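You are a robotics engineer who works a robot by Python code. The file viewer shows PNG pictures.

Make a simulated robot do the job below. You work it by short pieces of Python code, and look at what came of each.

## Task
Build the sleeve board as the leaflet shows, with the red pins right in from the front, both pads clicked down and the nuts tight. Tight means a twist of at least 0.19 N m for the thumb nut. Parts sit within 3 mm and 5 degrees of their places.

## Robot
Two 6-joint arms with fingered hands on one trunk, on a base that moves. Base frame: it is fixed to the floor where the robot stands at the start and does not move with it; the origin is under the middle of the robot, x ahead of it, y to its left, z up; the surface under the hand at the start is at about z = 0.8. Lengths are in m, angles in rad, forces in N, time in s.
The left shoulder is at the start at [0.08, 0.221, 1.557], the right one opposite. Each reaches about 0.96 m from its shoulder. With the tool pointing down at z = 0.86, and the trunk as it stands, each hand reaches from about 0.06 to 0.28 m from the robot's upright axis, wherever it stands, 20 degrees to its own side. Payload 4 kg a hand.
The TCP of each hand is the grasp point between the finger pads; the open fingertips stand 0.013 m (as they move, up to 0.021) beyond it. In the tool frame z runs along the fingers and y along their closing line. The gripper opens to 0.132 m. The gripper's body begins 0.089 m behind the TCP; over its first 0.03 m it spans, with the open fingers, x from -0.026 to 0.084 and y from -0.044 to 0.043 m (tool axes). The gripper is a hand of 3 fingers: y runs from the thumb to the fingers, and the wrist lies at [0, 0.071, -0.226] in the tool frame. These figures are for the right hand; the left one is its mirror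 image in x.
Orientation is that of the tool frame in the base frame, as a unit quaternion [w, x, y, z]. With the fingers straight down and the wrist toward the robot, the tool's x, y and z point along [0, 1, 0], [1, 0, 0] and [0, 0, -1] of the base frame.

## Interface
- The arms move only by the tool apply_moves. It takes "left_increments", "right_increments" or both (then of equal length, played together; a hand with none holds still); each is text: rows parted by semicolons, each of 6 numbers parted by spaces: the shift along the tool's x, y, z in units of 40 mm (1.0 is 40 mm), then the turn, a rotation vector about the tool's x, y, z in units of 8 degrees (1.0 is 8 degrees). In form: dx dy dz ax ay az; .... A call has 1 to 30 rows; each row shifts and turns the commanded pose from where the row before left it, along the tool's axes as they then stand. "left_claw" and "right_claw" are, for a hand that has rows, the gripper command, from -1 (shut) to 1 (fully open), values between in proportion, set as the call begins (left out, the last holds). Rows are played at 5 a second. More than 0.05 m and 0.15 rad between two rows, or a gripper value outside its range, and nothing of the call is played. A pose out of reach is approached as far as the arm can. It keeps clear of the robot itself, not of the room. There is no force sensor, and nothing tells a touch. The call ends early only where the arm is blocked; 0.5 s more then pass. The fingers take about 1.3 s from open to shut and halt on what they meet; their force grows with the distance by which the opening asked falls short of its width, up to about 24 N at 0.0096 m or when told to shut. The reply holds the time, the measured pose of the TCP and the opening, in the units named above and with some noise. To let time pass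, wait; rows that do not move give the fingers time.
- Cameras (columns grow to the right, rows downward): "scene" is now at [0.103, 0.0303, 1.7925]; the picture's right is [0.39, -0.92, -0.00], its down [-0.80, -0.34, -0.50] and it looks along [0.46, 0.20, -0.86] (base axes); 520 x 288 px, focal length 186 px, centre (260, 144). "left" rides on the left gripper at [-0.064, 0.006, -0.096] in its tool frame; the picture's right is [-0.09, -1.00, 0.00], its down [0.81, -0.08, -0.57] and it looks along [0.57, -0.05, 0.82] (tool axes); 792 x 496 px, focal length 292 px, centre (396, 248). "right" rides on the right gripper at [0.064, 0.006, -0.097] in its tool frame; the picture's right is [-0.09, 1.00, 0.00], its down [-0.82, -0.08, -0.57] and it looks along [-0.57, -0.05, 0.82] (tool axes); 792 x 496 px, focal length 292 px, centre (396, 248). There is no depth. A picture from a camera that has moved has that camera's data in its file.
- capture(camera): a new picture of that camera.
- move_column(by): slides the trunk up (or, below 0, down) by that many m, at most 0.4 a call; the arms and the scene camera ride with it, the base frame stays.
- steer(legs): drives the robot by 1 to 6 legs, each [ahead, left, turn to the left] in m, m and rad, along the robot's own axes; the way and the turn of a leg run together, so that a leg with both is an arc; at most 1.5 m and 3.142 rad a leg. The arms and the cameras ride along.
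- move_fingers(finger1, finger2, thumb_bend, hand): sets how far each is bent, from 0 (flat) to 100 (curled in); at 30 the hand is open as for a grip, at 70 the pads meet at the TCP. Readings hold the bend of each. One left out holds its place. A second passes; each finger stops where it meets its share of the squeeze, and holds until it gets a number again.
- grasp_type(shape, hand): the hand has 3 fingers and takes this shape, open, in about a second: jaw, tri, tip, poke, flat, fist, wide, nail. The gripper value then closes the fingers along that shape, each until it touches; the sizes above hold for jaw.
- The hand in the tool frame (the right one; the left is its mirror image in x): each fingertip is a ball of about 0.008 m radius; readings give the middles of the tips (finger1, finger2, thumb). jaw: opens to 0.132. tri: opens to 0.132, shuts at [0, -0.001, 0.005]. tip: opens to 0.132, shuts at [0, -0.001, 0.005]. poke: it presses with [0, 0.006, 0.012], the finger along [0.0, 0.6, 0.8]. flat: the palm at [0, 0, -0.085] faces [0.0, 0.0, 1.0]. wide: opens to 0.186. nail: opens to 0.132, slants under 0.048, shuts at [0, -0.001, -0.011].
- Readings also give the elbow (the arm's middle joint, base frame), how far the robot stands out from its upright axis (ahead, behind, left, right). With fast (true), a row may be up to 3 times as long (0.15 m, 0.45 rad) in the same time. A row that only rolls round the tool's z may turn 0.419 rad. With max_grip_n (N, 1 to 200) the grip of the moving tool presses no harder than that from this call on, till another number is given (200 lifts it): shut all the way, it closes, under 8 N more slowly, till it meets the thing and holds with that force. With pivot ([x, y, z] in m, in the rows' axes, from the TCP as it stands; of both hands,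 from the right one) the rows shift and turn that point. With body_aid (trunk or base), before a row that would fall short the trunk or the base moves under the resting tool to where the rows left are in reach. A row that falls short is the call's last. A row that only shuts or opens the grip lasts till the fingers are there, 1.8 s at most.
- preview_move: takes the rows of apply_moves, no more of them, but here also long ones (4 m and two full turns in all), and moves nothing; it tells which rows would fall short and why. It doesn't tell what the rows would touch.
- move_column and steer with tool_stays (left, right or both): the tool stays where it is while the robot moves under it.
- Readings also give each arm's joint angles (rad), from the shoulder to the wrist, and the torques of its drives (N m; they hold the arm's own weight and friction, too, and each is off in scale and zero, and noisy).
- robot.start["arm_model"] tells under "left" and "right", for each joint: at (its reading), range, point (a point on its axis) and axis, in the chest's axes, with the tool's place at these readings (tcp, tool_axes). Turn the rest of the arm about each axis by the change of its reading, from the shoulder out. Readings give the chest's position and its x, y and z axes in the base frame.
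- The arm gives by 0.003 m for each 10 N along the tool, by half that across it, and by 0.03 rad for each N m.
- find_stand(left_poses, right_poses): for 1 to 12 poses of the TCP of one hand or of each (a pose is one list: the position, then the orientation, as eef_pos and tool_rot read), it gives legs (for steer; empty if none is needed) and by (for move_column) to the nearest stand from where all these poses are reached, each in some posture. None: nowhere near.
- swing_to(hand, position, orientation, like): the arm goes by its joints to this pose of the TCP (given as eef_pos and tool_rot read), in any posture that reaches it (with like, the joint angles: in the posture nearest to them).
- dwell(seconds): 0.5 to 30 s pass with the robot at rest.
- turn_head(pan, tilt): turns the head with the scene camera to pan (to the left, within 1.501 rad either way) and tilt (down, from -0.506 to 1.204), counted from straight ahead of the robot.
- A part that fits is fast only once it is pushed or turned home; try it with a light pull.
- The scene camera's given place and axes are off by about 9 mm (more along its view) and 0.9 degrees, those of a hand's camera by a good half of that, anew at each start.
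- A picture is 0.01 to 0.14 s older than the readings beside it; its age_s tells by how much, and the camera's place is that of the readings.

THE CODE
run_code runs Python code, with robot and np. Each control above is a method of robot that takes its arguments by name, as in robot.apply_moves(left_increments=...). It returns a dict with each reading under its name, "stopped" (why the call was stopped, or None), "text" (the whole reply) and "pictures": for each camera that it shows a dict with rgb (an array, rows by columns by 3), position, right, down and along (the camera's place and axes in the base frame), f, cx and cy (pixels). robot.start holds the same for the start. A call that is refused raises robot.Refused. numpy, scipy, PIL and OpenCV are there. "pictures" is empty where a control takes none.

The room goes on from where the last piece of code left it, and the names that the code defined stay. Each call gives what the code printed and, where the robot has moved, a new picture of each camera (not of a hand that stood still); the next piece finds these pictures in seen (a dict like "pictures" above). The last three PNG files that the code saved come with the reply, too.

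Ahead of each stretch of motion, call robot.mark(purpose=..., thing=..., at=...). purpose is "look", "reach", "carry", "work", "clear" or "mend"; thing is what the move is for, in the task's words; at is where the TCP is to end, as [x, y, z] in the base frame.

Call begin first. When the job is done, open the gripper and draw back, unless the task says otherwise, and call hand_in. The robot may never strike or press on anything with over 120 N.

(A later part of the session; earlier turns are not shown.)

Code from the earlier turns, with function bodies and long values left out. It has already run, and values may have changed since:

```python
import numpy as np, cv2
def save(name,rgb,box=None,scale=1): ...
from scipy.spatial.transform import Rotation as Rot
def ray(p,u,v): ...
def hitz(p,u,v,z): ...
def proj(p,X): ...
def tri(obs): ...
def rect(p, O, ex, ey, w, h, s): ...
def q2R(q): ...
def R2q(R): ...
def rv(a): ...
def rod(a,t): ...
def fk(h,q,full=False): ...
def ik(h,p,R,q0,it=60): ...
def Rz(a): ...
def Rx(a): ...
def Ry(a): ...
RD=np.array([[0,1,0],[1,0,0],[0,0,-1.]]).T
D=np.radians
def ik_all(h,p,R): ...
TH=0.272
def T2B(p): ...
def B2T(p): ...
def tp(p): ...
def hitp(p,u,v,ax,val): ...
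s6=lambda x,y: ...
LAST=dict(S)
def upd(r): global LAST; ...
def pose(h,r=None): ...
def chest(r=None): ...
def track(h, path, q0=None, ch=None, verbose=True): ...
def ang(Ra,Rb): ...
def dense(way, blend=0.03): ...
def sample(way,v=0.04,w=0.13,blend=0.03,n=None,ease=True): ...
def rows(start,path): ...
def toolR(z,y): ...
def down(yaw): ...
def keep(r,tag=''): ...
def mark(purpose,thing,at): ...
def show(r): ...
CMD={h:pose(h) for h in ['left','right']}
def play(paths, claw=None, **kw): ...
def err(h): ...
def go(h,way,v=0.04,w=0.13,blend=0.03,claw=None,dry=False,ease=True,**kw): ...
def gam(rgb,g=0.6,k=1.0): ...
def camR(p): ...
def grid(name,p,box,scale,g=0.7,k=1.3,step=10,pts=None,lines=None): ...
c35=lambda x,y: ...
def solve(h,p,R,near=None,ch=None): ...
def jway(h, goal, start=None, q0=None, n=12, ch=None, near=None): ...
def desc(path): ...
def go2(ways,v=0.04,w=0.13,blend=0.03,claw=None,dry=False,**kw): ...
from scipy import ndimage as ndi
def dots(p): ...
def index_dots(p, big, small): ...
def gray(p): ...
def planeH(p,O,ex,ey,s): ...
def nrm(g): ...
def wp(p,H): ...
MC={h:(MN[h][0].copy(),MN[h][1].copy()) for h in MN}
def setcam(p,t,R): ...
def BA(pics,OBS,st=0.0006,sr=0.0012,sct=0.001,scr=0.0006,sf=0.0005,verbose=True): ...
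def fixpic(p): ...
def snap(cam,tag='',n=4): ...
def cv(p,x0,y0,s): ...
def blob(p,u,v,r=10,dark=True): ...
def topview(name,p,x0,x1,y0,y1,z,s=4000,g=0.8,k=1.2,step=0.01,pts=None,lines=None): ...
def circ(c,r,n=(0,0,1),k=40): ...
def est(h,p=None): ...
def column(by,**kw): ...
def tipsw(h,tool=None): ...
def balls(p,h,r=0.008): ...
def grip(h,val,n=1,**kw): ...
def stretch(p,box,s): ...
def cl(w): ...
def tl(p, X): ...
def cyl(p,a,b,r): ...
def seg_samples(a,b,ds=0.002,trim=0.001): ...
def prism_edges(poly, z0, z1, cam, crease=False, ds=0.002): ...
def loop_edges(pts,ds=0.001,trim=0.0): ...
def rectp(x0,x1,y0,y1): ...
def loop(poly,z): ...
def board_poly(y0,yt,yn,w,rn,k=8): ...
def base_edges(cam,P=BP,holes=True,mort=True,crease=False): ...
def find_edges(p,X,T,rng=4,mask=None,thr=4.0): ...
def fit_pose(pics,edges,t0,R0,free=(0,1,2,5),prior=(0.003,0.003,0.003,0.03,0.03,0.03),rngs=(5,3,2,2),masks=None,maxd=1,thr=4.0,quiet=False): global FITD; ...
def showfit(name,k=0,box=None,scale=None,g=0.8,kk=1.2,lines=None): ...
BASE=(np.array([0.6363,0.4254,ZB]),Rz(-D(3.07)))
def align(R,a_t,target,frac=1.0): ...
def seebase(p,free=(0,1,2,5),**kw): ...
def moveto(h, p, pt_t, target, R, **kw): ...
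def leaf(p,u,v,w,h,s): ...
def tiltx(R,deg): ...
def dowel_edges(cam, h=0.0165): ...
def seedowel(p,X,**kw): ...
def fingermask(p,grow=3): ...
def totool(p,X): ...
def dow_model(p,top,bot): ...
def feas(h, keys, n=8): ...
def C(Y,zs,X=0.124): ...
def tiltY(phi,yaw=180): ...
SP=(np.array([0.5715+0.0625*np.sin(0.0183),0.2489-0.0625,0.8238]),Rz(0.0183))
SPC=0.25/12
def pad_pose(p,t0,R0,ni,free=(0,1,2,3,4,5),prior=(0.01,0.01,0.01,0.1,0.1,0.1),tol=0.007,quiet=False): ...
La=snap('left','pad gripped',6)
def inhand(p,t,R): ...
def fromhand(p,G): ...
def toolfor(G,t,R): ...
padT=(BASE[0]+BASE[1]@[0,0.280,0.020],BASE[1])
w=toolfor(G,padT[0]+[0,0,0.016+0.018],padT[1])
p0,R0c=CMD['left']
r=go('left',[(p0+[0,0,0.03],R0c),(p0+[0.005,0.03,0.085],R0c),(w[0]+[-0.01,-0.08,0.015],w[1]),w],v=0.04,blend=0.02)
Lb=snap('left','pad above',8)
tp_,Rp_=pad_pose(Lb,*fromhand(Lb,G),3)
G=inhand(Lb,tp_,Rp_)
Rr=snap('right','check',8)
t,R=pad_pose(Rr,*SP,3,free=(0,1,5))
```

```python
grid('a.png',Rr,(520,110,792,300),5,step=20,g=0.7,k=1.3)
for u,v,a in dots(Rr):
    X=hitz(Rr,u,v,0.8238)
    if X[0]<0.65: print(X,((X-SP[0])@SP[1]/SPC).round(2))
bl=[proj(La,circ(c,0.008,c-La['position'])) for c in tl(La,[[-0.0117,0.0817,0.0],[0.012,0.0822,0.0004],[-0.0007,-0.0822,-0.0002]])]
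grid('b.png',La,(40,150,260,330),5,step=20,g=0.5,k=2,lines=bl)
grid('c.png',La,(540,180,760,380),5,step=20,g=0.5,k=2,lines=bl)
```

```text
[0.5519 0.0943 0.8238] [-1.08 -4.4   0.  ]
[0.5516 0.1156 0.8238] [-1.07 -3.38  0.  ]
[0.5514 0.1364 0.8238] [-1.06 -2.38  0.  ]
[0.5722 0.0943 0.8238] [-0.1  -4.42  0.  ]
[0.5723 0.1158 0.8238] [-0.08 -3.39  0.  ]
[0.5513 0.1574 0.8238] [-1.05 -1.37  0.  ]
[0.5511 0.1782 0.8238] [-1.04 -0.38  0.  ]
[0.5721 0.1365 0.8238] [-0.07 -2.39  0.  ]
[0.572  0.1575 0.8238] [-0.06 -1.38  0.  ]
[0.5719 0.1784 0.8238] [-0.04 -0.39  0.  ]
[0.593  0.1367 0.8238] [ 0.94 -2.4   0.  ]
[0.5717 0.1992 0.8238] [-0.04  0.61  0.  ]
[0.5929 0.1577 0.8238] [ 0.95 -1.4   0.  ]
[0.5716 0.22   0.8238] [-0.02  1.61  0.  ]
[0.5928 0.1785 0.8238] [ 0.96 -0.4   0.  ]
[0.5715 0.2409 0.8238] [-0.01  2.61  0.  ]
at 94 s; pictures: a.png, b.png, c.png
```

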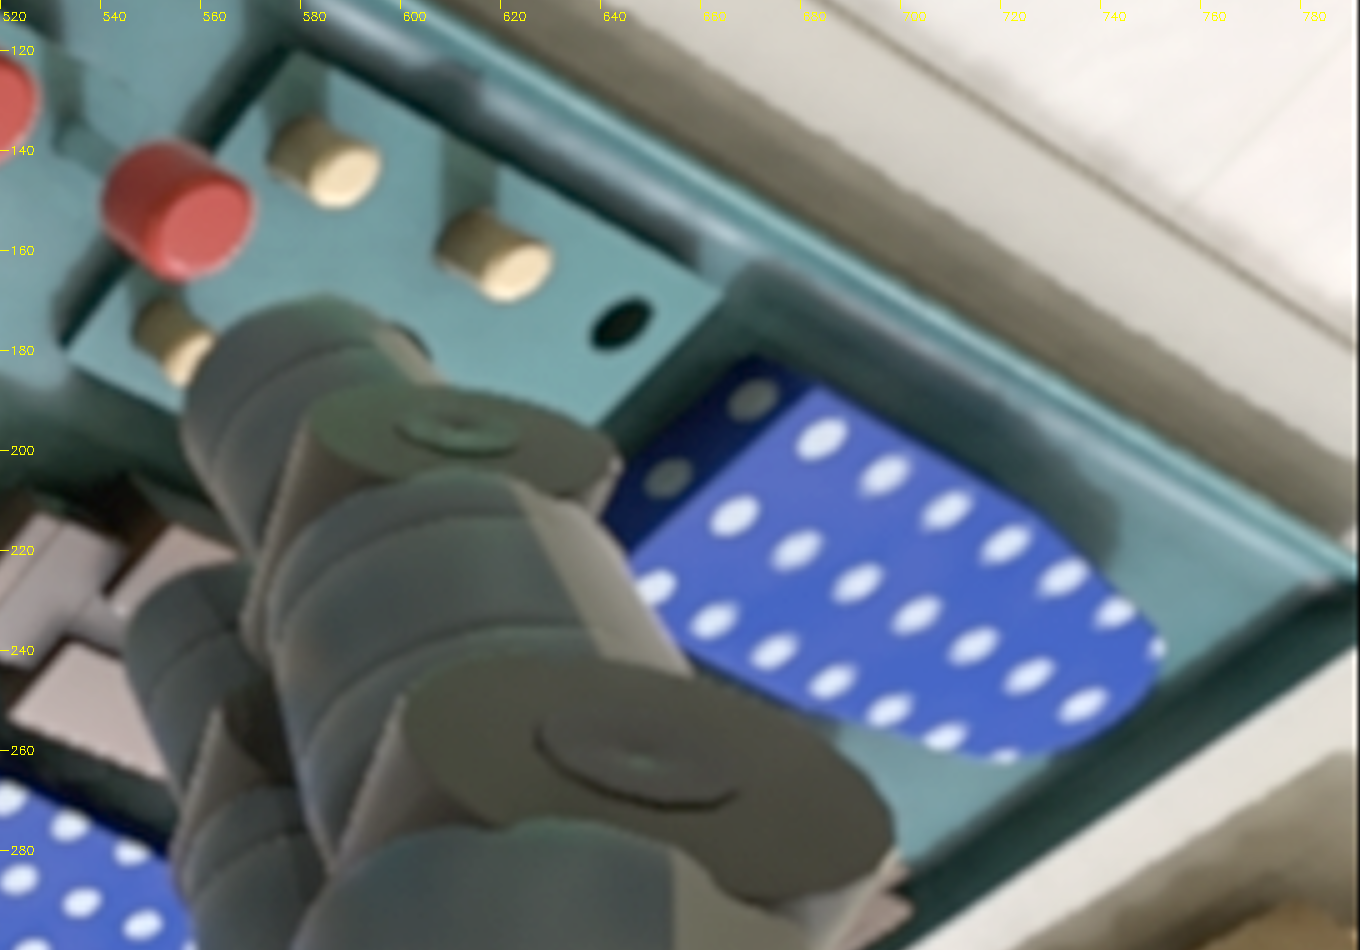

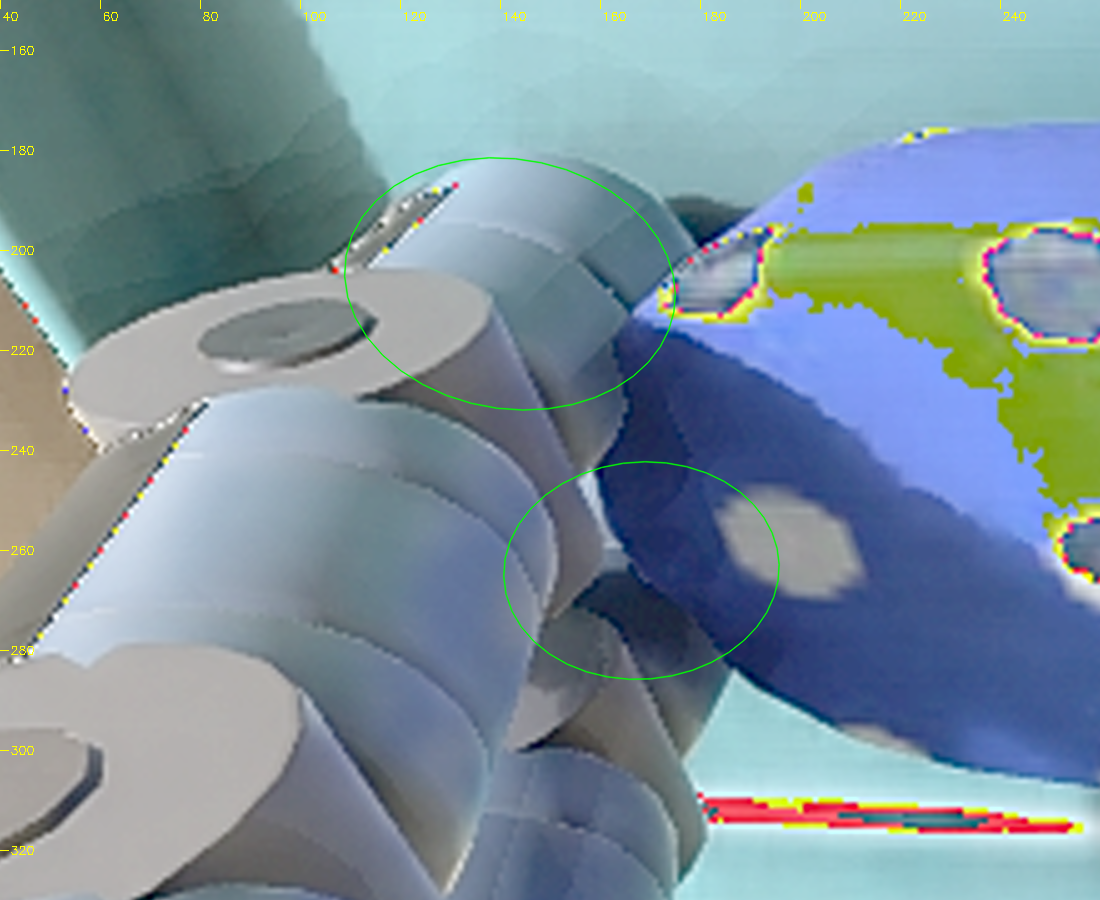

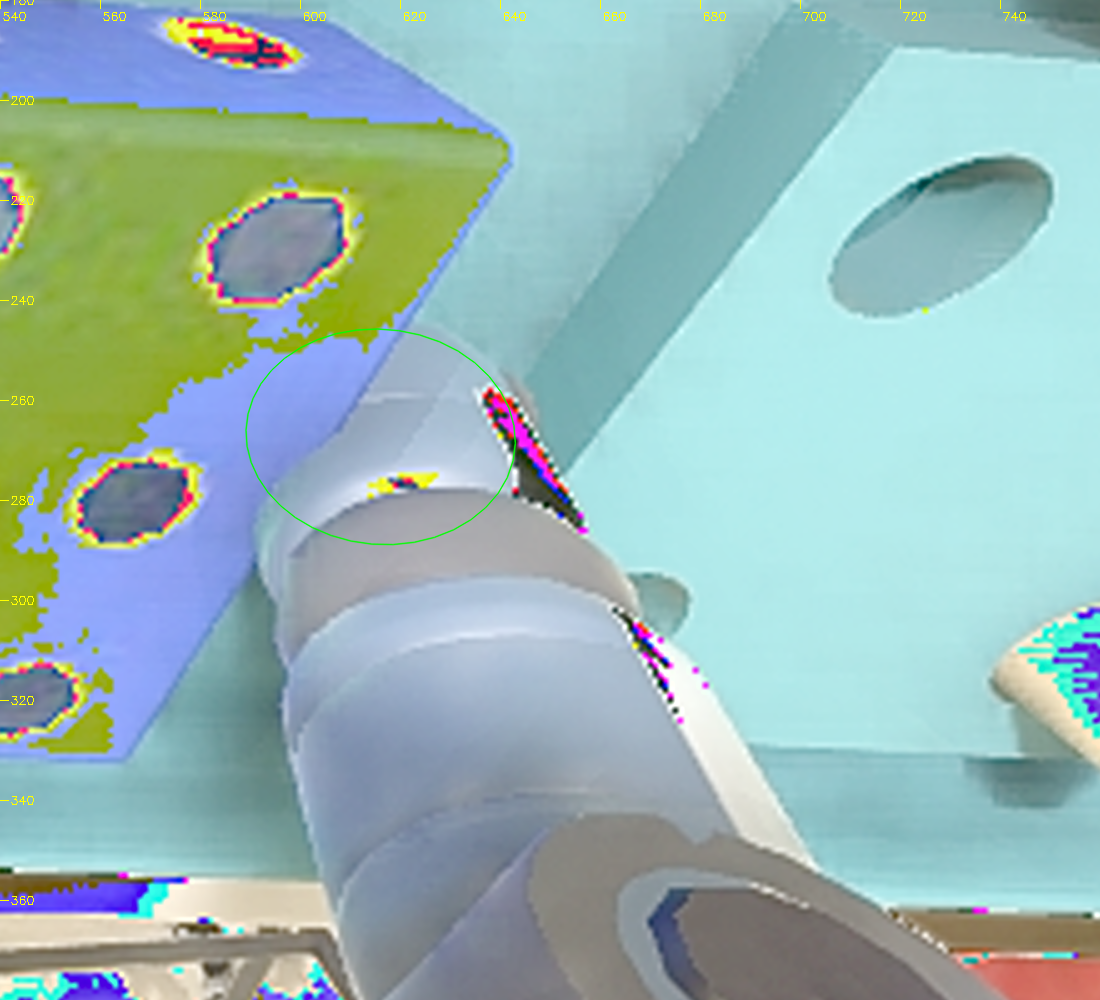

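```python
def gam(rgb,g=0.6,k=1.0): return np.clip(255*(float(k)*rgb.astype(float)/255.)**g,0,255).astype(np.uint8)
def toolray(h,u,v,x):
    t,C_=MC[h];d=C_@np.array([(u-396)/291.7,(v-248)/291.7,1]);return t+d*(x-t[0])/d[0]
dat=[(0.132,(131,211),(65,301),(0.0745,0.0053)),(0.034,(261,209),(142,286),(0.0249,0.0055)),(0.025,(272,210),(159,283),(0.0207,0.006)),(0.0187,(288,210),(177,281),(0.017,0.006)),(0.004,(310,211),(204,278),(0.0107,0.0054)),(0.148,(97,217),(30,313),(0.0817,0.0))]
for x in (-0.021,-0.022,-0.023):
  for w,Dp,Mp,tip in dat:
    d=toolray('left',*Dp,x)[1:];m=toolray('left',*Mp,x-0.001)[1:];tip=np.array(tip)
    print(x,w,'D',d*1e3,'M',m*1e3,'L1 %.1f L2 %.1f'%(np.linalg.norm(d-tip)*1e3,np.linalg.norm(m-d)*1e3),'slant from z: %.0f %.0f'%(np.degrees(np.arctan2(d[0]-tip[0],tip[1]-d[1])),np.degrees(np.arctan2(m[0]-d[0],d[1]-m[1]))))
for w,uv,tip in [(0.025,(492,283),(-0.0221,0.0043)),(0.034,(506,285),(-0.0258,0.0042)),(0.003,(462,281),(-0.010,0.004)),(0.132,(603,290),(-0.075,0.0037))]:
    d=toolray('left',*uv,0.0)[1:];print('thumb',w,d*1e3,np.linalg.norm(d-tip)*1e3,np.degrees(np.arctan2(tip[0]-d[0],tip[1]-d[1])))
```

```text
-0.021 0.132 D [ 68.9438 -18.1257] M [ 56.7631 -49.6444] L1 24.1 L2 33.8 slant from z: -13 -21
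-0.021 0.034 D [ 38.7804 -12.1614] M [ 47.5364 -45.1687] L1 22.5 L2 34.1 slant from z: 38 15
-0.021 0.025 D [ 35.763  -12.2649] M [ 45.2313 -44.1554] L1 23.7 L2 33.3 slant from z: 40 17
-0.021 0.0187 D [ 31.6037 -11.5979] M [ 42.5147 -43.3536] L1 22.9 L2 33.6 slant from z: 40 19
-0.021 0.004 D [ 25.6189 -11.2362] M [ 38.284 -42.105] L1 22.3 L2 33.4 slant from z: 42 22
-0.021 0.148 D [ 74.0803 -22.0135] M [ 59.5118 -52.475 ] L1 23.3 L2 33.8 slant from z: -19 -26
-0.022 0.132 D [ 67.3801 -19.751 ] M [ 55.4663 -50.5178] L1 26.0 L2 33.0 slant from z: -16 -21
-0.022 0.034 D [ 37.9567 -13.9331] M [ 46.4717 -46.1547] L1 23.4 L2 33.3 slant from z: 34 15
-0.022 0.025 D [ 35.0133 -14.034 ] M [ 44.2246 -45.1669] L1 24.6 L2 32.5 slant from z: 36 16
-0.022 0.0187 D [ 30.956  -13.3834] M [ 41.5763 -44.3853] L1 23.9 L2 32.8 slant from z: 36 19
-0.022 0.004 D [ 25.118  -13.0306] M [ 37.452  -43.1681] L1 23.4 L2 32.6 slant from z: 38 22
-0.022 0.148 D [ 72.3905 -23.5435] M [ 58.1459 -53.2772] L1 25.3 L2 33.0 slant from z: -22 -26
-0.023 0.132 D [ 65.8163 -21.3764] M [ 54.1696 -51.3913] L1 28.1 L2 32.2 slant from z: -18 -21
-0.023 0.034 D [ 37.1329 -15.7048] M [ 45.407  -47.1408] L1 24.5 L2 32.5 slant from z: 30 15
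-0.023 0.025 D [ 34.2636 -15.8032] M [ 43.2179 -46.1785] L1 25.7 L2 31.7 slant from z: 32 16
-0.023 0.0187 D [ 30.3083 -15.1689] M [ 40.6379 -45.417 ] L1 25.0 L2 32.0 slant from z: 32 19
-0.023 0.004 D [ 24.6172 -14.8249] M [ 36.62   -44.2312] L1 24.6 L2 31.8 slant from z: 35 22
-0.023 0.148 D [ 70.7007 -25.0734] M [ 56.78   -54.0795] L1 27.4 L2 32.2 slant from z: -24 -26
thumb 0.025 [-32.1977 -12.7506] 19.816324851597717 30.634970750304042
thumb 0.034 [-36.7398 -13.3062] 20.643319089503954 32.00174078833819
thumb 0.003 [-22.1762 -12.7014] 20.668779770244818 36.094010262275056
thumb 0.132 [-70.327  -12.7328] 17.084336532189226 -15.874056183313169
at 94 s; pictures: none, as the robot has not moved
```

```python
SP=pad_pose(Rr,SP[0]+[0,-0.008,0],SP[1],3,free=(0,1,5))
Rg=down(180+np.degrees(Rot.from_matrix(SP[1]).as_rotvec()[2]))
gp=SP[0]+SP[1]@[0,-0.036,0]
parkL=(np.array([0.62,0.60,0.97]),down(160))
mark('mend','small pad',gp)
ways={'right':[(np.array([0.60,-0.05,1.0]),down(142)),(np.array([0.585,0.10,0.94]),down(170)),(gp+[0.002,0,0.042],Rg)],'left':[(CMD['left'][0]+[0,0,0.03],CMD['left'][1])]+jway('left',parkL,start=(CMD['left'][0]+[0,0,0.03],CMD['left'][1]))}
r=go2(ways,claw={'right':cl(0.066),'left':0.3});print(r['right_fingertips'],r['right_bend'])
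Ra=snap('right','above pad',8);t,R=pad_pose(Ra,*SP,3)
topview('a.png',Ra,0.50,0.70,0.06,0.28,0.82,s=5000,g=0.6)
```

```text
pad n 14 med 0.06 t [0.5719 0.1783 0.8238] rot deg [0.   0.   0.44]
right n 13 unreach 0 min margin 0.40 max jump 0.09 end [-0.45 -0.11  0.    1.73 -0.34 -0.99 -2.61]
left n 13 unreach 0 min margin 0.08 max jump 0.13 end [ 0.49  0.08  0.    1.83  0.51 -1.41  2.35]
right at [0.5723 0.1443 0.8661] meas-cmd mm [-1.9  1.9  0.3] deg [-0.09 -0.07  0.23] w 0.0656 q [-0.463, -0.126, 0.0, 1.745, -0.344, -0.998, -2.595]
left at [0.6189 0.6006 0.971 ] meas-cmd mm [-1.1  0.6  1. ] deg [-0.26 -0.   -0.2 ] w 0.1194 q [0.49, 0.068, 0.0, 1.845, 0.508, -1.424, 2.353]
[[0.0112, 0.0411, 0.0047], [-0.0121, 0.0409, 0.0048], [0.0003, -0.0421, 0.004]] [50.0, 50.0, 50.0]
pad n 16 med 0.08 t [0.5734 0.1783 0.8242] rot deg [ 0.08 -0.03  0.28]
at 98 s; pictures: scene, right, left, a.png
```

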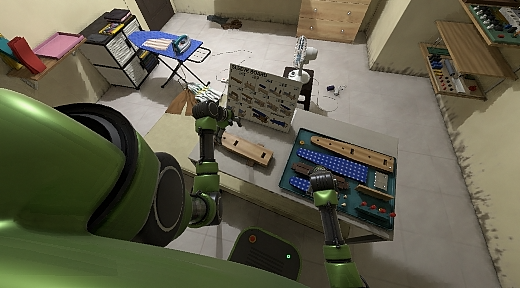

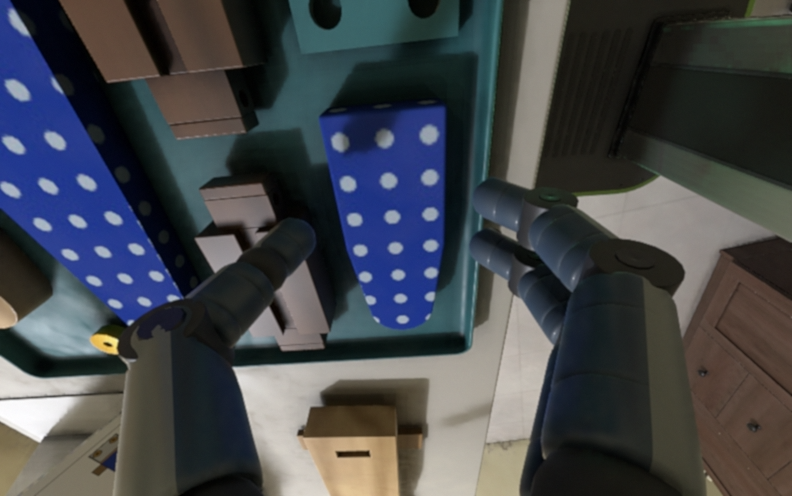

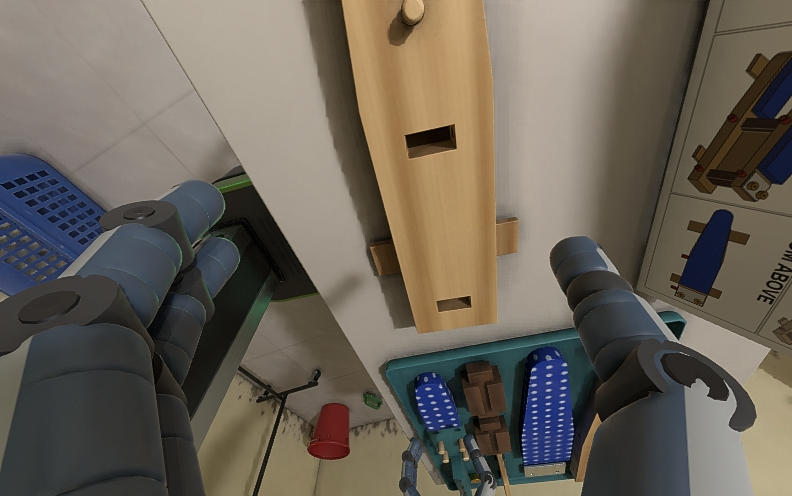

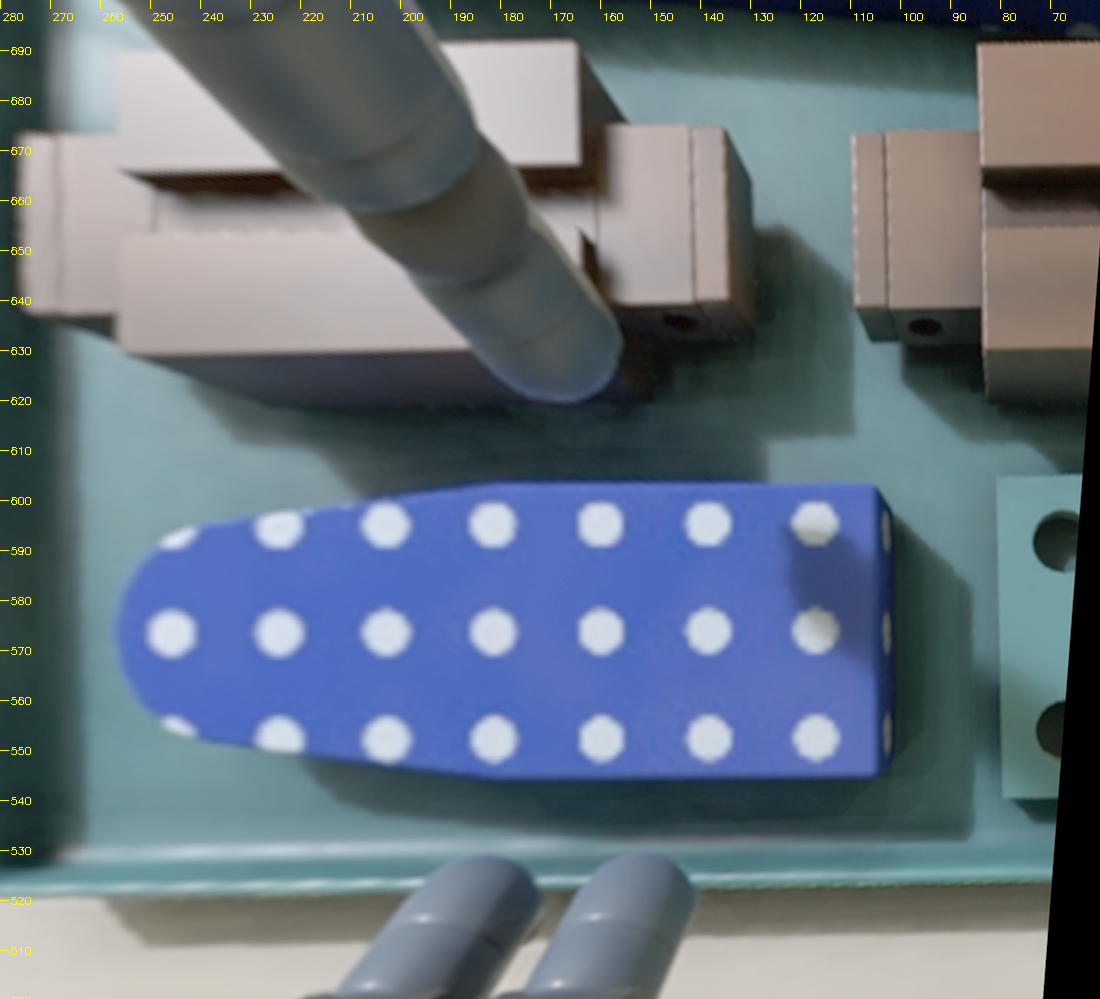

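```python
Rg=down(180.3);ft=np.array([0,0.0395,0.005]);yy=t[1]-0.037
w1=moveto('right',Ra,ft,[0.5355,yy,0.838],Rg);w2=moveto('right',Ra,ft,[0.5358,yy,0.825],Rg)
mark('mend','small pad',w2[0]-[0,0,0.008])
r=go('right',[w1,w2],v=0.008,blend=0.003,claw=cl(0.063));print(r['right_fingertips'],r['right_joint torques'])
Rb=snap('right','near pad',6);t,R=pad_pose(Rb,t,R,3);print('tips in pad frame',((tipsw('right',Rb['tool'])-t)@R*1e3).round(1))
```

```text
right n 7 unreach 0 min margin 0.40 max jump 0.02 end [-0.44 -0.1   0.    1.61 -0.35 -0.89 -2.57]
right at [0.5745 0.1403 0.8307] meas-cmd mm [-2.6  0.6  1.3] deg [ 0.31  0.06 -0.07] w 0.0633 q [-0.443, -0.11, 0.0, 1.628, -0.351, -0.901, -2.567]
[[0.0112, 0.0398, 0.0052], [-0.0124, 0.0404, 0.005], [-0.0003, -0.041, 0.0043]] [2.32, 9.06, 0.2, 10.22, -0.35, 0.65, 0.21]
pad n 15 med 0.11 t [0.5724 0.1787 0.8235] rot deg [ 0.18 -0.12  0.23]
tips in pad frame [[-37.7 -49.4   2.4]
 [-38.2 -25.8   2.7]
 [ 43.2 -38.2   2.9]]
at 100 s; pictures: scene, right
```

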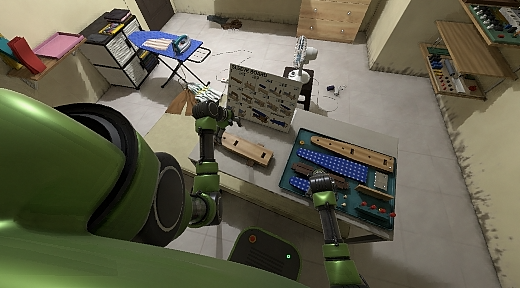

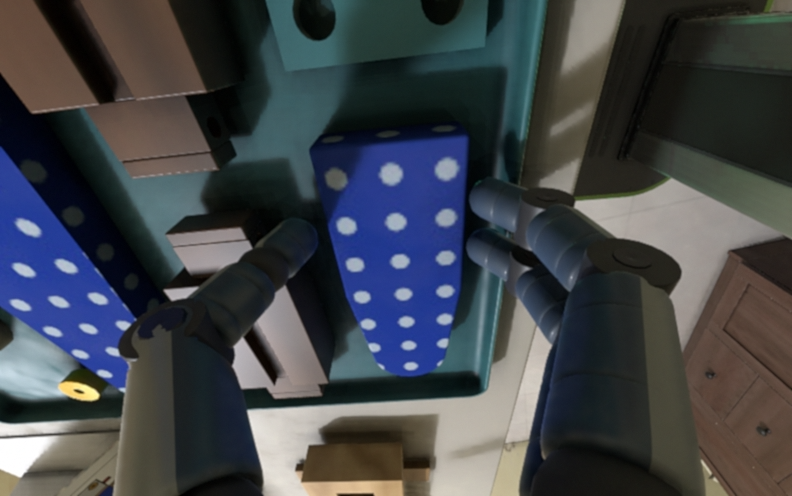

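```python
p0,R0c=CMD['right']
r=go('right',[(p0+[0.0016,0,-0.004],R0c),(p0+[0.004,0,-0.0105],R0c)],v=0.004,blend=0.001);print(r['right_joint torques'])
Rc=snap('right','at pad',4);t,R=pad_pose(Rc,t,R,3);tt=((tipsw('right',Rc['tool'])-t)@R*1e3).round(1);print('tips in pad frame',tt)
if tt[:,2].max()<-4.5:
    r=grip('right',-1,max_grip_n=24);err('right');print(r['right_joint torques'])
    Rd=snap('right','gripped',4);t,R=pad_pose(Rd,t,R,3);print(((tipsw('right',Rd['tool'])-t)@R*1e3).round(1));G=inhand(Rd,t,R)
    mark('carry','small pad',padT[0])
    r=go('right',[(CMD['right'][0]+[0,0,0.03],R0c)],v=0.01);print(r['right_fingertips'],r['right_joint torques'])
    Re=snap('right','lifted',6);t,R=pad_pose(Re,*fromhand(Re,G),3);G=inhand(Re,t,R);print(((tipsw('right',Re['tool'])-t)@R*1e3).round(1))
```

```text
right n 4 unreach 0 min margin 0.43 max jump 0.03 end [-0.43 -0.08  0.    1.56 -0.36 -0.86 -2.57]
right at [0.58   0.1407 0.8201] meas-cmd mm [-1.1  1.1  1.2] deg [ 0.31  0.06 -0.07] w 0.0637 q [-0.436, -0.094, 0.0, 1.581, -0.356, -0.869, -2.56]
[2.15, 9.33, 0.04, 10.41, -0.59, 0.66, 0.32]
pad n 15 med 0.1 t [0.5753 0.1792 0.8236] rot deg [ 0.18 -0.12  1.85]
tips in pad frame [[-37.  -48.5  -8.4]
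 [-36.9 -24.9  -8.2]
 [ 44.1 -39.5  -7.9]]
right w 0.0533 [[0.0119, 0.0353, 0.0052], [-0.0115, 0.0365, 0.0057], [0.0, -0.0337, 0.0037]] [54.0, 53.0, 54.0] t 102.0
right at [0.58   0.1406 0.8199] meas-cmd mm [-1.1  1.   1. ] deg [ 0.31  0.06 -0.07] w 0.0533 q [-0.438, -0.094, 0.0, 1.581, -0.358, -0.867, -2.559]
[1.96, 9.09, -0.14, 10.8, -0.43, 0.63, 0.3]
pad n 15 med 0.1 t [0.5764 0.1797 0.8242] rot deg [ 0.   -0.94  2.83]
[[-34.6 -49.3  -8.9]
 [-34.7 -25.9  -9.3]
 [ 34.9 -40.7  -8.7]]
right n 4 unreach 0 min margin 0.40 max jump 0.03 end [-0.43 -0.09  0.    1.66 -0.33 -0.94 -2.6 ]
right at [0.5792 0.1424 0.8504] meas-cmd mm [-2.   2.8  1.5] deg [ 0.31  0.06 -0.07] w 0.0533 q [-0.438, -0.105, 0.0, 1.681, -0.335, -0.953, -2.597]
[[0.0119, 0.0353, 0.0052], [-0.0115, 0.0365, 0.0057], [0.0, -0.0337, 0.0037]] [2.48, 9.4, -0.06, 11.07, -0.3, 0.57, 0.26]
pad n 15 med 0.1 t [0.5763 0.181  0.8543] rot deg [-0.35 -0.86  2.78]
[[-34.7 -49.3  -9. ]
 [-34.8 -25.9  -9.3]
 [ 34.8 -40.7  -8.7]]
at 103 s; pictures: scene, right
```

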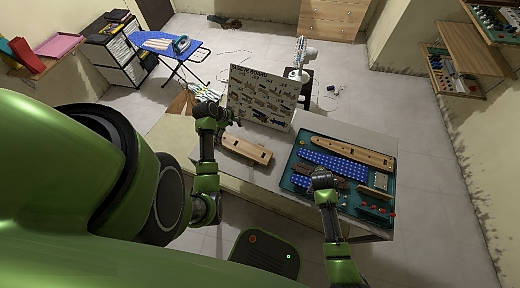

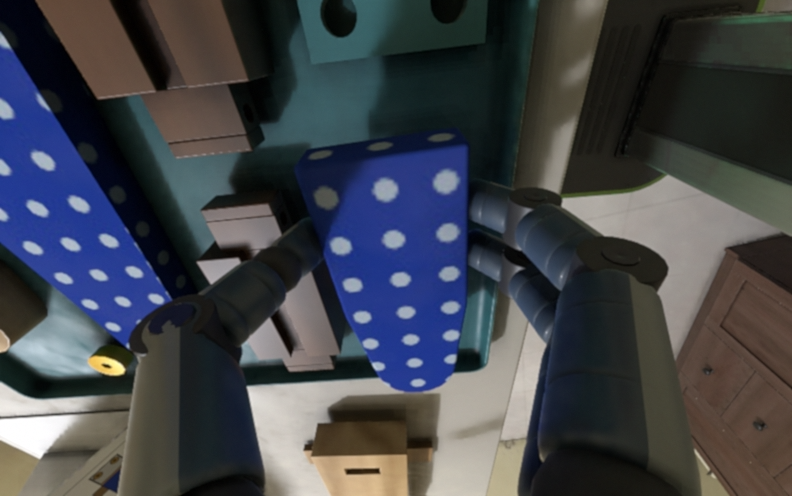

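```python
def rpose(r=None):
    x,y,a=(r or LAST)['robot x, y, heading'];return B2T([x,y,0]),Rz(a-TH)
def drive(X,Y,hd=0.0,**kw):
    t0,R0=rpose();d=R0.T@(np.array([X,Y,0])-t0);th=hd-Rot.from_matrix(R0).as_rotvec()[2]
    if abs(th)<0.01: th=0.0;leg=d[:2]
    else: leg=np.linalg.solve(np.array([[np.sin(th),-(1-np.cos(th))],[1-np.cos(th),np.sin(th)]])/th,d[:2])
    r=upd(robot.steer(legs=[[float(leg[0]),float(leg[1]),float(th)]],**kw));t1,R1=rpose()
    for h in CMD:
        if kw.get('tool_stays') not in (h,'both'): CMD[h]=(t1+R1@R0.T@(CMD[h][0]-t0),R1@R0.T@CMD[h][1])
    print('robot',t1[:2],np.degrees(Rot.from_matrix(R1).as_rotvec()[2]).round(2),r['stopped']);err('left');err('right')
    return r
w=toolfor(G,padT[0]+[0,0,0.016+0.03],padT[1]);dY=0.275
print(w[0],solve('right',w[0]-[0,dY,0.046],w[1]))
p0,R0c=CMD['right']
mark('carry','small pad',w[0]-[0,0,0.046])
r=go('right',[(p0+[0.005,0.03,0.055],R0c),(w[0]-[0,dY,0],w[1])],v=0.04,blend=0.03)
r=drive(0.1165,0.2156+dY)
Rf=snap('right','above dowels',8);Lf2=snap('left','watch',8)
tp_,Rp_=pad_pose(Rf,*fromhand(Rf,G),3);G=inhand(Rf,tp_,Rp_)
def bluemask(p,grow=4):
    im=p['rgb'].astype(float);m=(im[...,2]>im[...,0]*1.8+8)&(im[...,2]>im[...,1]*1.5+5)
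    return ndi.binary_dilation(ndi.binary_fill_holes(ndi.binary_closing(m,iterations=6)),iterations=grow)
def seebase(p,free=(0,1,2,5),mask=None,**kw):
    m=fingermask(p)|bluemask(p)
    if mask is not None: m|=mask
    return fit_pose([p],lambda c:base_edges(c,**kw),*BASE,free=free,maxd=0.45,prior=(0.003,0.003,0.0006,1,1,0.01),masks=[m])
def rel(A,B): print('rel mm',(B[1].T@(A[0]-B[0])*1e3).round(1),'deg',np.degrees(Rot.from_matrix(B[1].T@A[1]).as_rotvec()).round(2))
b1=seebase(Rf,holes=False);showfit('a.png');rel((tp_,Rp_),b1)
b2=seebase(Lf2,holes=False);showfit('b.png');rel(pad_pose(Lf2,tp_,Rp_,3),b2)
```

```text
[0.6504 0.6658 0.9013] (array([-0.8021,  0.5537,  0.    ,  0.8056, -0.6287, -0.9852, -1.9788]), np.float64(0.770648236865026))
right n 9 unreach 0 min margin 0.40 max jump 0.15 end [-0.8   0.51  0.    1.02 -0.57 -1.12 -2.09]
right at [0.6465 0.3921 0.9024] meas-cmd mm [-3.9  1.3  1.1] deg [0.04 0.07 0.19] w 0.053 q [-0.812, 0.494, 0.0, 1.049, -0.567, -1.143, -2.093]
robot [0.117  0.4891] -0.23 None
left at [0.6222 0.8691 0.9723] meas-cmd mm [-0.3 -1.9  2.3] deg [-0.   -0.   -0.24] w 0.1194 q [0.489, 0.068, 0.0, 1.848, 0.508, -1.424, 2.353]
right at [0.6495 0.6602 0.9024] meas-cmd mm [-2.2 -1.5  1.1] deg [0.23 0.2  0.16] w 0.053 q [-0.808, 0.49, 0.0, 1.054, -0.565, -1.143, -2.096]
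pad n 15 med 0.11 t [0.6509 0.6994 0.907 ] rot deg [ 0.26  0.07 -3.18]
fit d mm [ 0.38  0.75 -0.24] deg [0.   0.   0.12] n 148 inl 122 med 0.16 sd [0.41 0.06 0.29 2.17]
rel mm [  0.1 273.6  67.5] deg [ 0.26  0.08 -0.23]
fit d mm [-2.12  0.14 -0.97] deg [ 0.    0.   -0.29] n 191 inl 153 med 0.23 sd [0.87 0.45 0.58 2.98]
pad n 15 med 0.06 t [0.6509 0.6992 0.9069] rot deg [-0.1   0.31 -3.39]
rel mm [  0.6 274.2  68.2] deg [-0.11  0.31 -0.02]
at 108 s; pictures: scene, right, left, a.png, b.png
```

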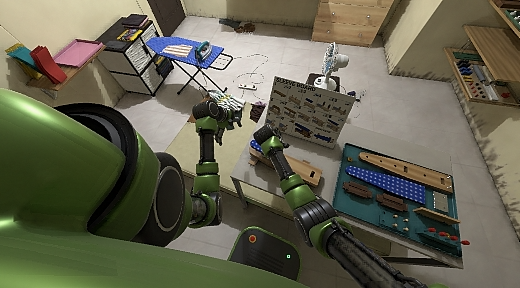

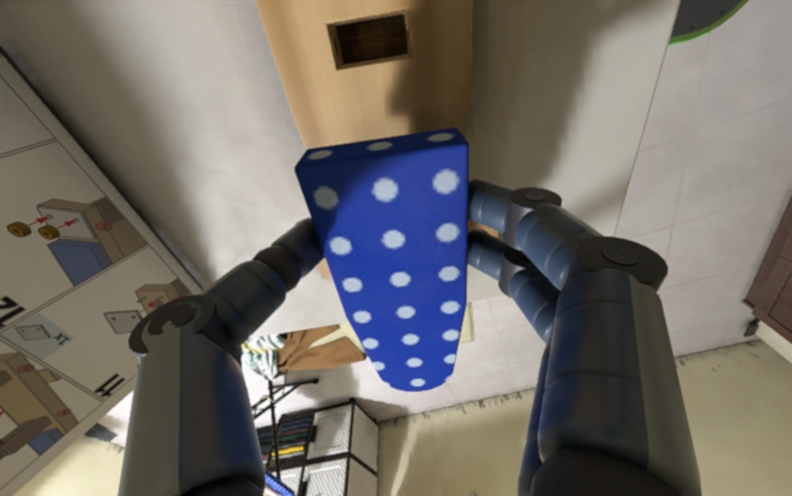

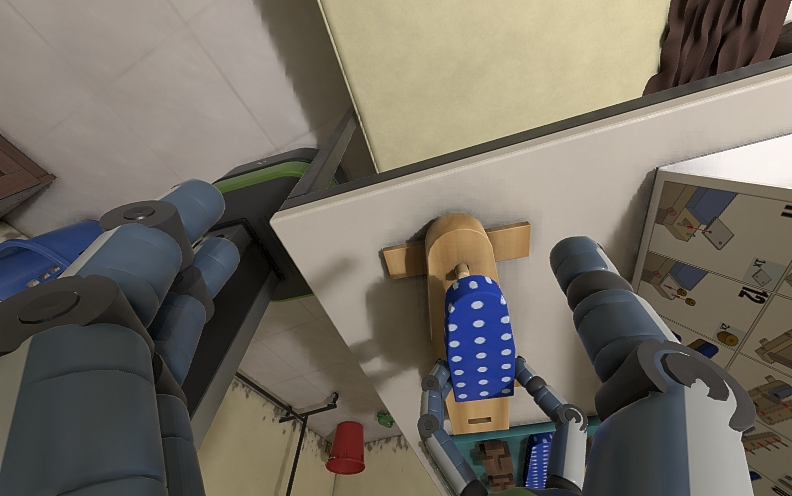

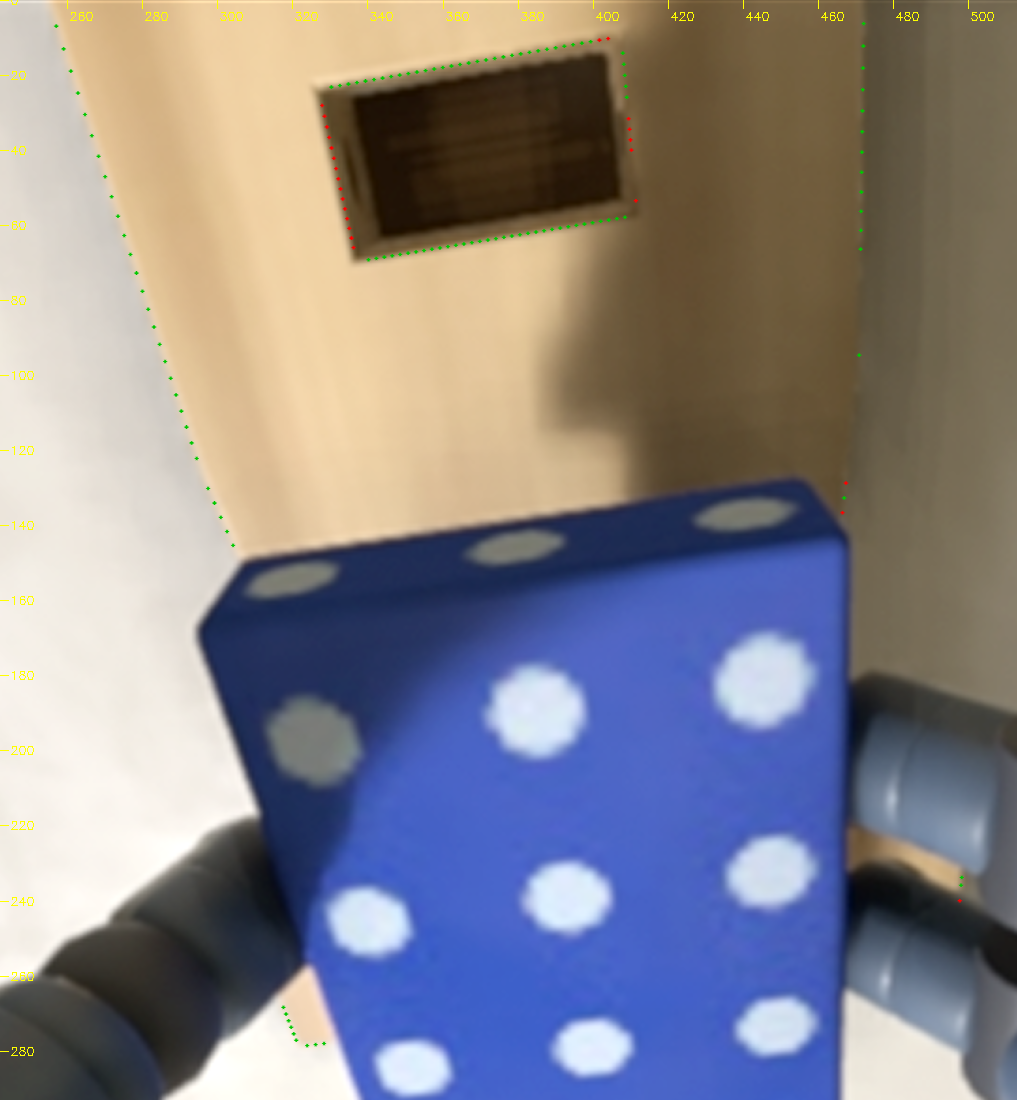

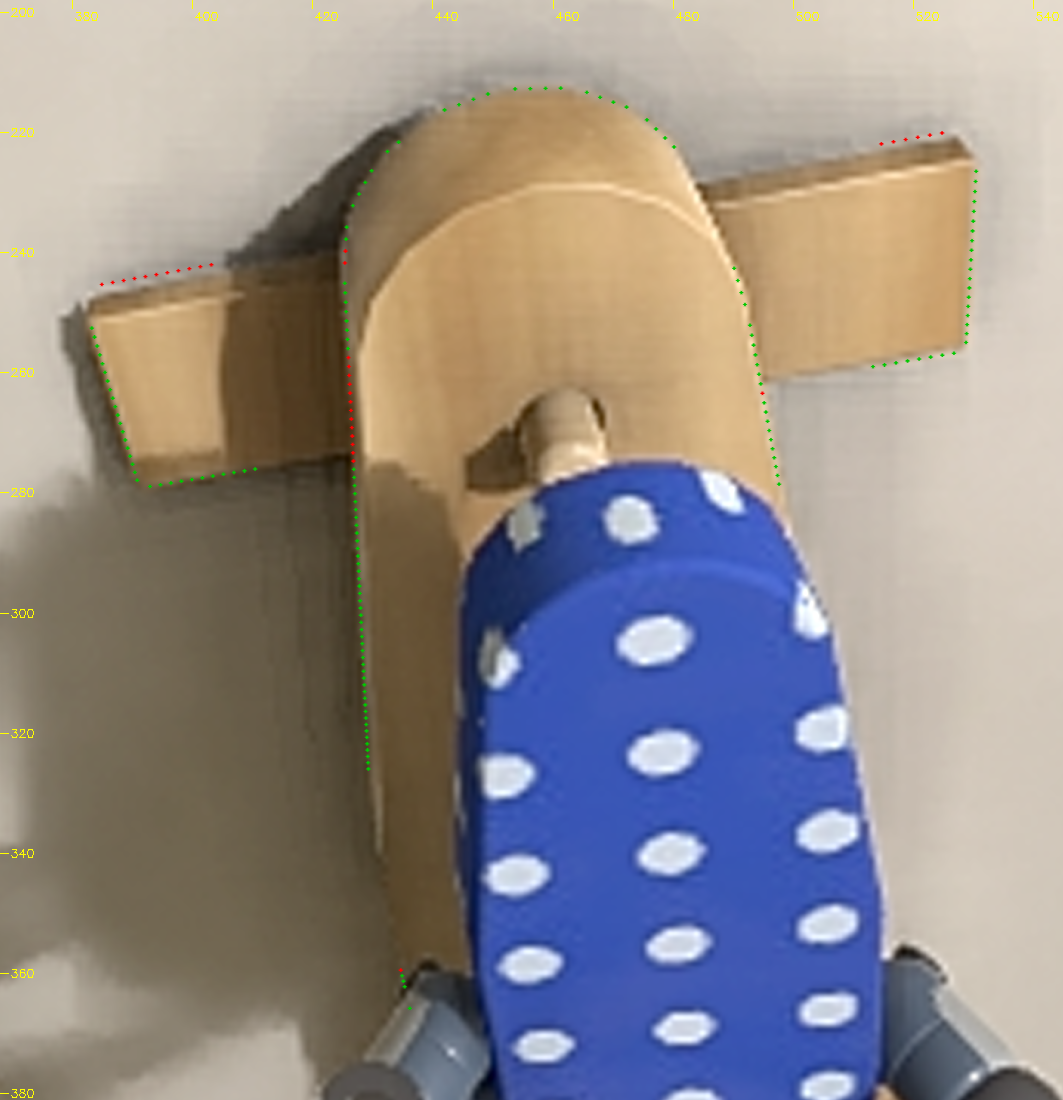

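```python
def objto(h,p,cur,goal):
    # new command so that the held thing goes from pose cur to pose goal (both as seen in the same picture)
    dR=goal[1]@cur[1].T;pt,Rt=p['tool'] if p['cam']==h else pose(h)
    pn=goal[0]+dR@(pt-cur[0]);return (CMD[h][0]+(pn-pt),dR@CMD[h][1])
def at(B,loc,R=None): return (B[0]+B[1]@np.array(loc,float),B[1] if R is None else B[1]@R)
w=objto('right',Rf,(tp_,Rp_),at(b1,[-0.0002,0.2798,0.039]))
w=(w[0],Rx(D(0.15))@Ry(D(-0.1))@w[1])
mark('carry','small pad',w[0])
r=go('right',[(w[0]+[0,0,0.012],w[1]),w],v=0.01,blend=0.004);print(r['right_joint torques'])
def padcheck(Gp,ni=3):
    global tp_,Rp_,b1,b2,Rf,Lf2,G
    Rf=snap('right','x',6);Lf2=snap('left','x',6)
    tp_,Rp_=pad_pose(Rf,*fromhand(Rf,Gp),ni,quiet=True);G=inhand(Rf,tp_,Rp_)
    b1=seebase(Rf,holes=False);rel((tp_,Rp_),b1)
    b2=seebase(Lf2,holes=False);rel(pad_pose(Lf2,tp_,Rp_,ni,quiet=True),b2)
    print('in hand',G[0]*1e3,np.degrees(Rot.from_matrix(G[1]@RD.T).as_rotvec()).round(2))
padcheck(G)
```

```text
right n 4 unreach 0 min margin 0.81 max jump 0.08 end [-0.81  0.56  0.    0.85 -0.62 -1.03 -2.01]
right at [0.6502 0.6688 0.8743] meas-cmd mm [-1.8  0.9  1.3] deg [ 0.15  0.24 -0.07] w 0.053 q [-0.817, 0.529, 0.0, 0.909, -0.597, -1.058, -2.025]
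[1.81, 25.89, -0.02, 9.99, -0.72, 0.45, 0.34]
fit d mm [ 0.    0.3  -1.01] deg [0.   0.   0.07] n 114 inl 79 med 0.4 sd [0.52 0.11 0.23 2.59]
rel mm [  0.2 282.5  39.5] deg [ 0.05  0.11 -0.26]
fit d mm [-0.76 -0.88 -0.9 ] deg [0.   0.   0.01] n 195 inl 160 med 0.26 sd [0.67 0.49 0.58 2.32]
rel mm [  0.7 282.3  39.4] deg [-0.22  0.43 -0.22]
in hand [-39.1273   3.0426  -3.7018] [  1.16  -1.73 177.29]
at 109 s; pictures: scene, right, left
```

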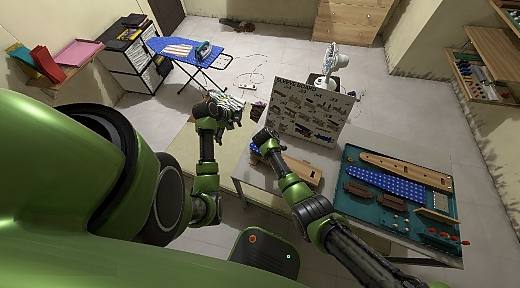

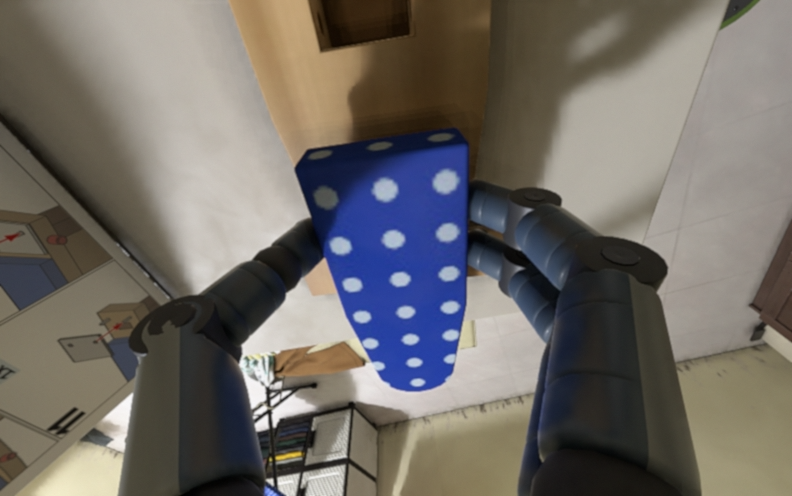

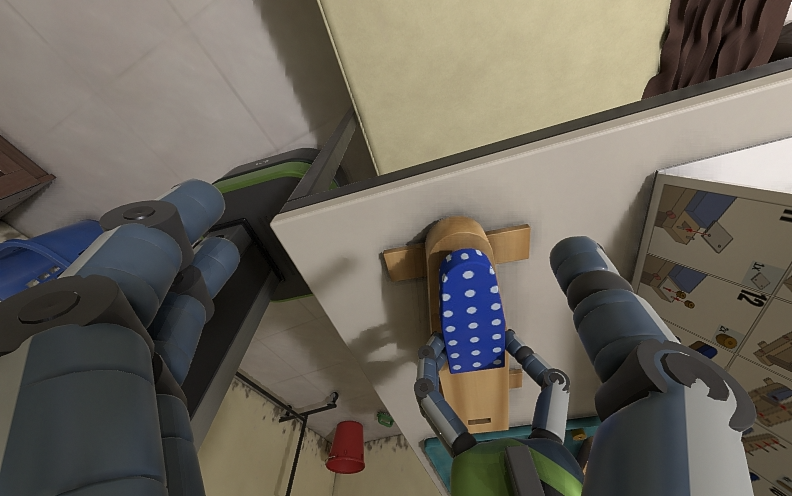

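```python
p0,R0c=CMD['right'];d=BASE[1]@[-0.0004,-0.0024,0]
R1c=Rz(D(0.2))@R0c
mark('carry','small pad',p0+d+[0,0,-0.0195])
r=go('right',[(p0+d+[0,0,-0.0015],R1c),(p0+d+[0,0,-0.0105],R1c)],v=0.003,blend=0.001);print(r['right_joint torques'])
padcheck(G)
```

```text
right n 6 unreach 0 min margin 0.81 max jump 0.03 end [-0.81  0.55  0.    0.84 -0.62 -1.   -2.  ]
right at [0.6496 0.6674 0.8633] meas-cmd mm [-1.8  1.9  0.8] deg [0.18 0.39 0.22] w 0.053 q [-0.815, 0.531, 0.0, 0.874, -0.604, -1.026, -2.012]
[1.51, 26.0, 0.02, 10.32, -0.84, 0.5, 0.3]
fit d mm [ 0.77 -0.17 -0.91] deg [0.   0.   0.09] n 133 inl 98 med 0.28 sd [0.43 0.06 0.19 2.14]
rel mm [ -1.5 281.5  28.6] deg [-0.01  0.17  0.25]
fit d mm [-0.82 -0.76 -0.93] deg [ 0.    0.   -0.03] n 243 inl 208 med 0.21 sd [0.62 0.45 0.51 2.15]
rel mm [ -1.  280.8  28.5] deg [-0.34  0.46  0.3 ]
in hand [-39.1194   3.033   -3.7159] [  1.16  -1.69 177.29]
at 111 s; pictures: scene, right
```

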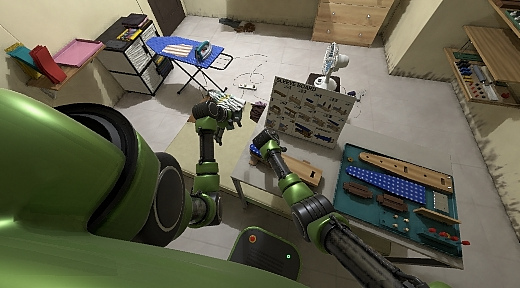

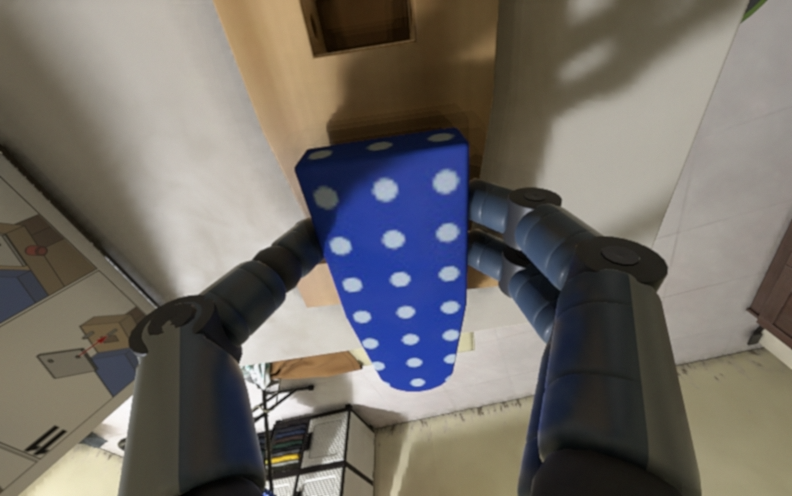

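```python
p0,R0c=CMD['right'];d=BASE[1]@[0.001,-0.001,0]
mark('work','small pad',p0+d+[0,0,-0.012])
r=go('right',[(p0+d+[0,0,-0.003],R0c),(p0+d+[0,0,-0.0125],R0c)],v=0.003,blend=0.001);print(r['right_joint torques'],r['right_fingertips'])
padcheck(G)
```

```text
right n 6 unreach 0 min margin 0.74 max jump 0.04 end [-0.8   0.56  0.    0.77 -0.64 -0.96 -1.97]
right at [0.6496 0.6669 0.8537] meas-cmd mm [-2.8  2.5  3.7] deg [0.25 0.3  0.22] w 0.053 q [-0.812, 0.546, 0.0, 0.819, -0.62, -0.99, -1.988]
[2.53, 20.34, -0.13, 7.03, -0.57, 0.44, 0.31] [[0.0119, 0.0353, 0.0052], [-0.0115, 0.0365, 0.0057], [0.0, -0.0337, 0.0037]]
fit d mm [-0.83  0.19 -1.5 ] deg [ 0.    0.   -0.01] n 146 inl 105 med 0.28 sd [0.36 0.05 0.16 1.79]
rel mm [ -0.1 280.8  20.8] deg [ 0.31 -0.04  0.34]
fit d mm [-0.76 -0.74 -1.89] deg [0.   0.   0.12] n 290 inl 223 med 0.25 sd [0.68 0.46 0.38 2.33]
rel mm [  0.1 280.3  20.7] deg [-0.15  0.19  0.06]
in hand [-39.0985   3.1813  -4.3656] [  0.86  -1.95 177.3 ]
at 112 s; pictures: scene, right
```

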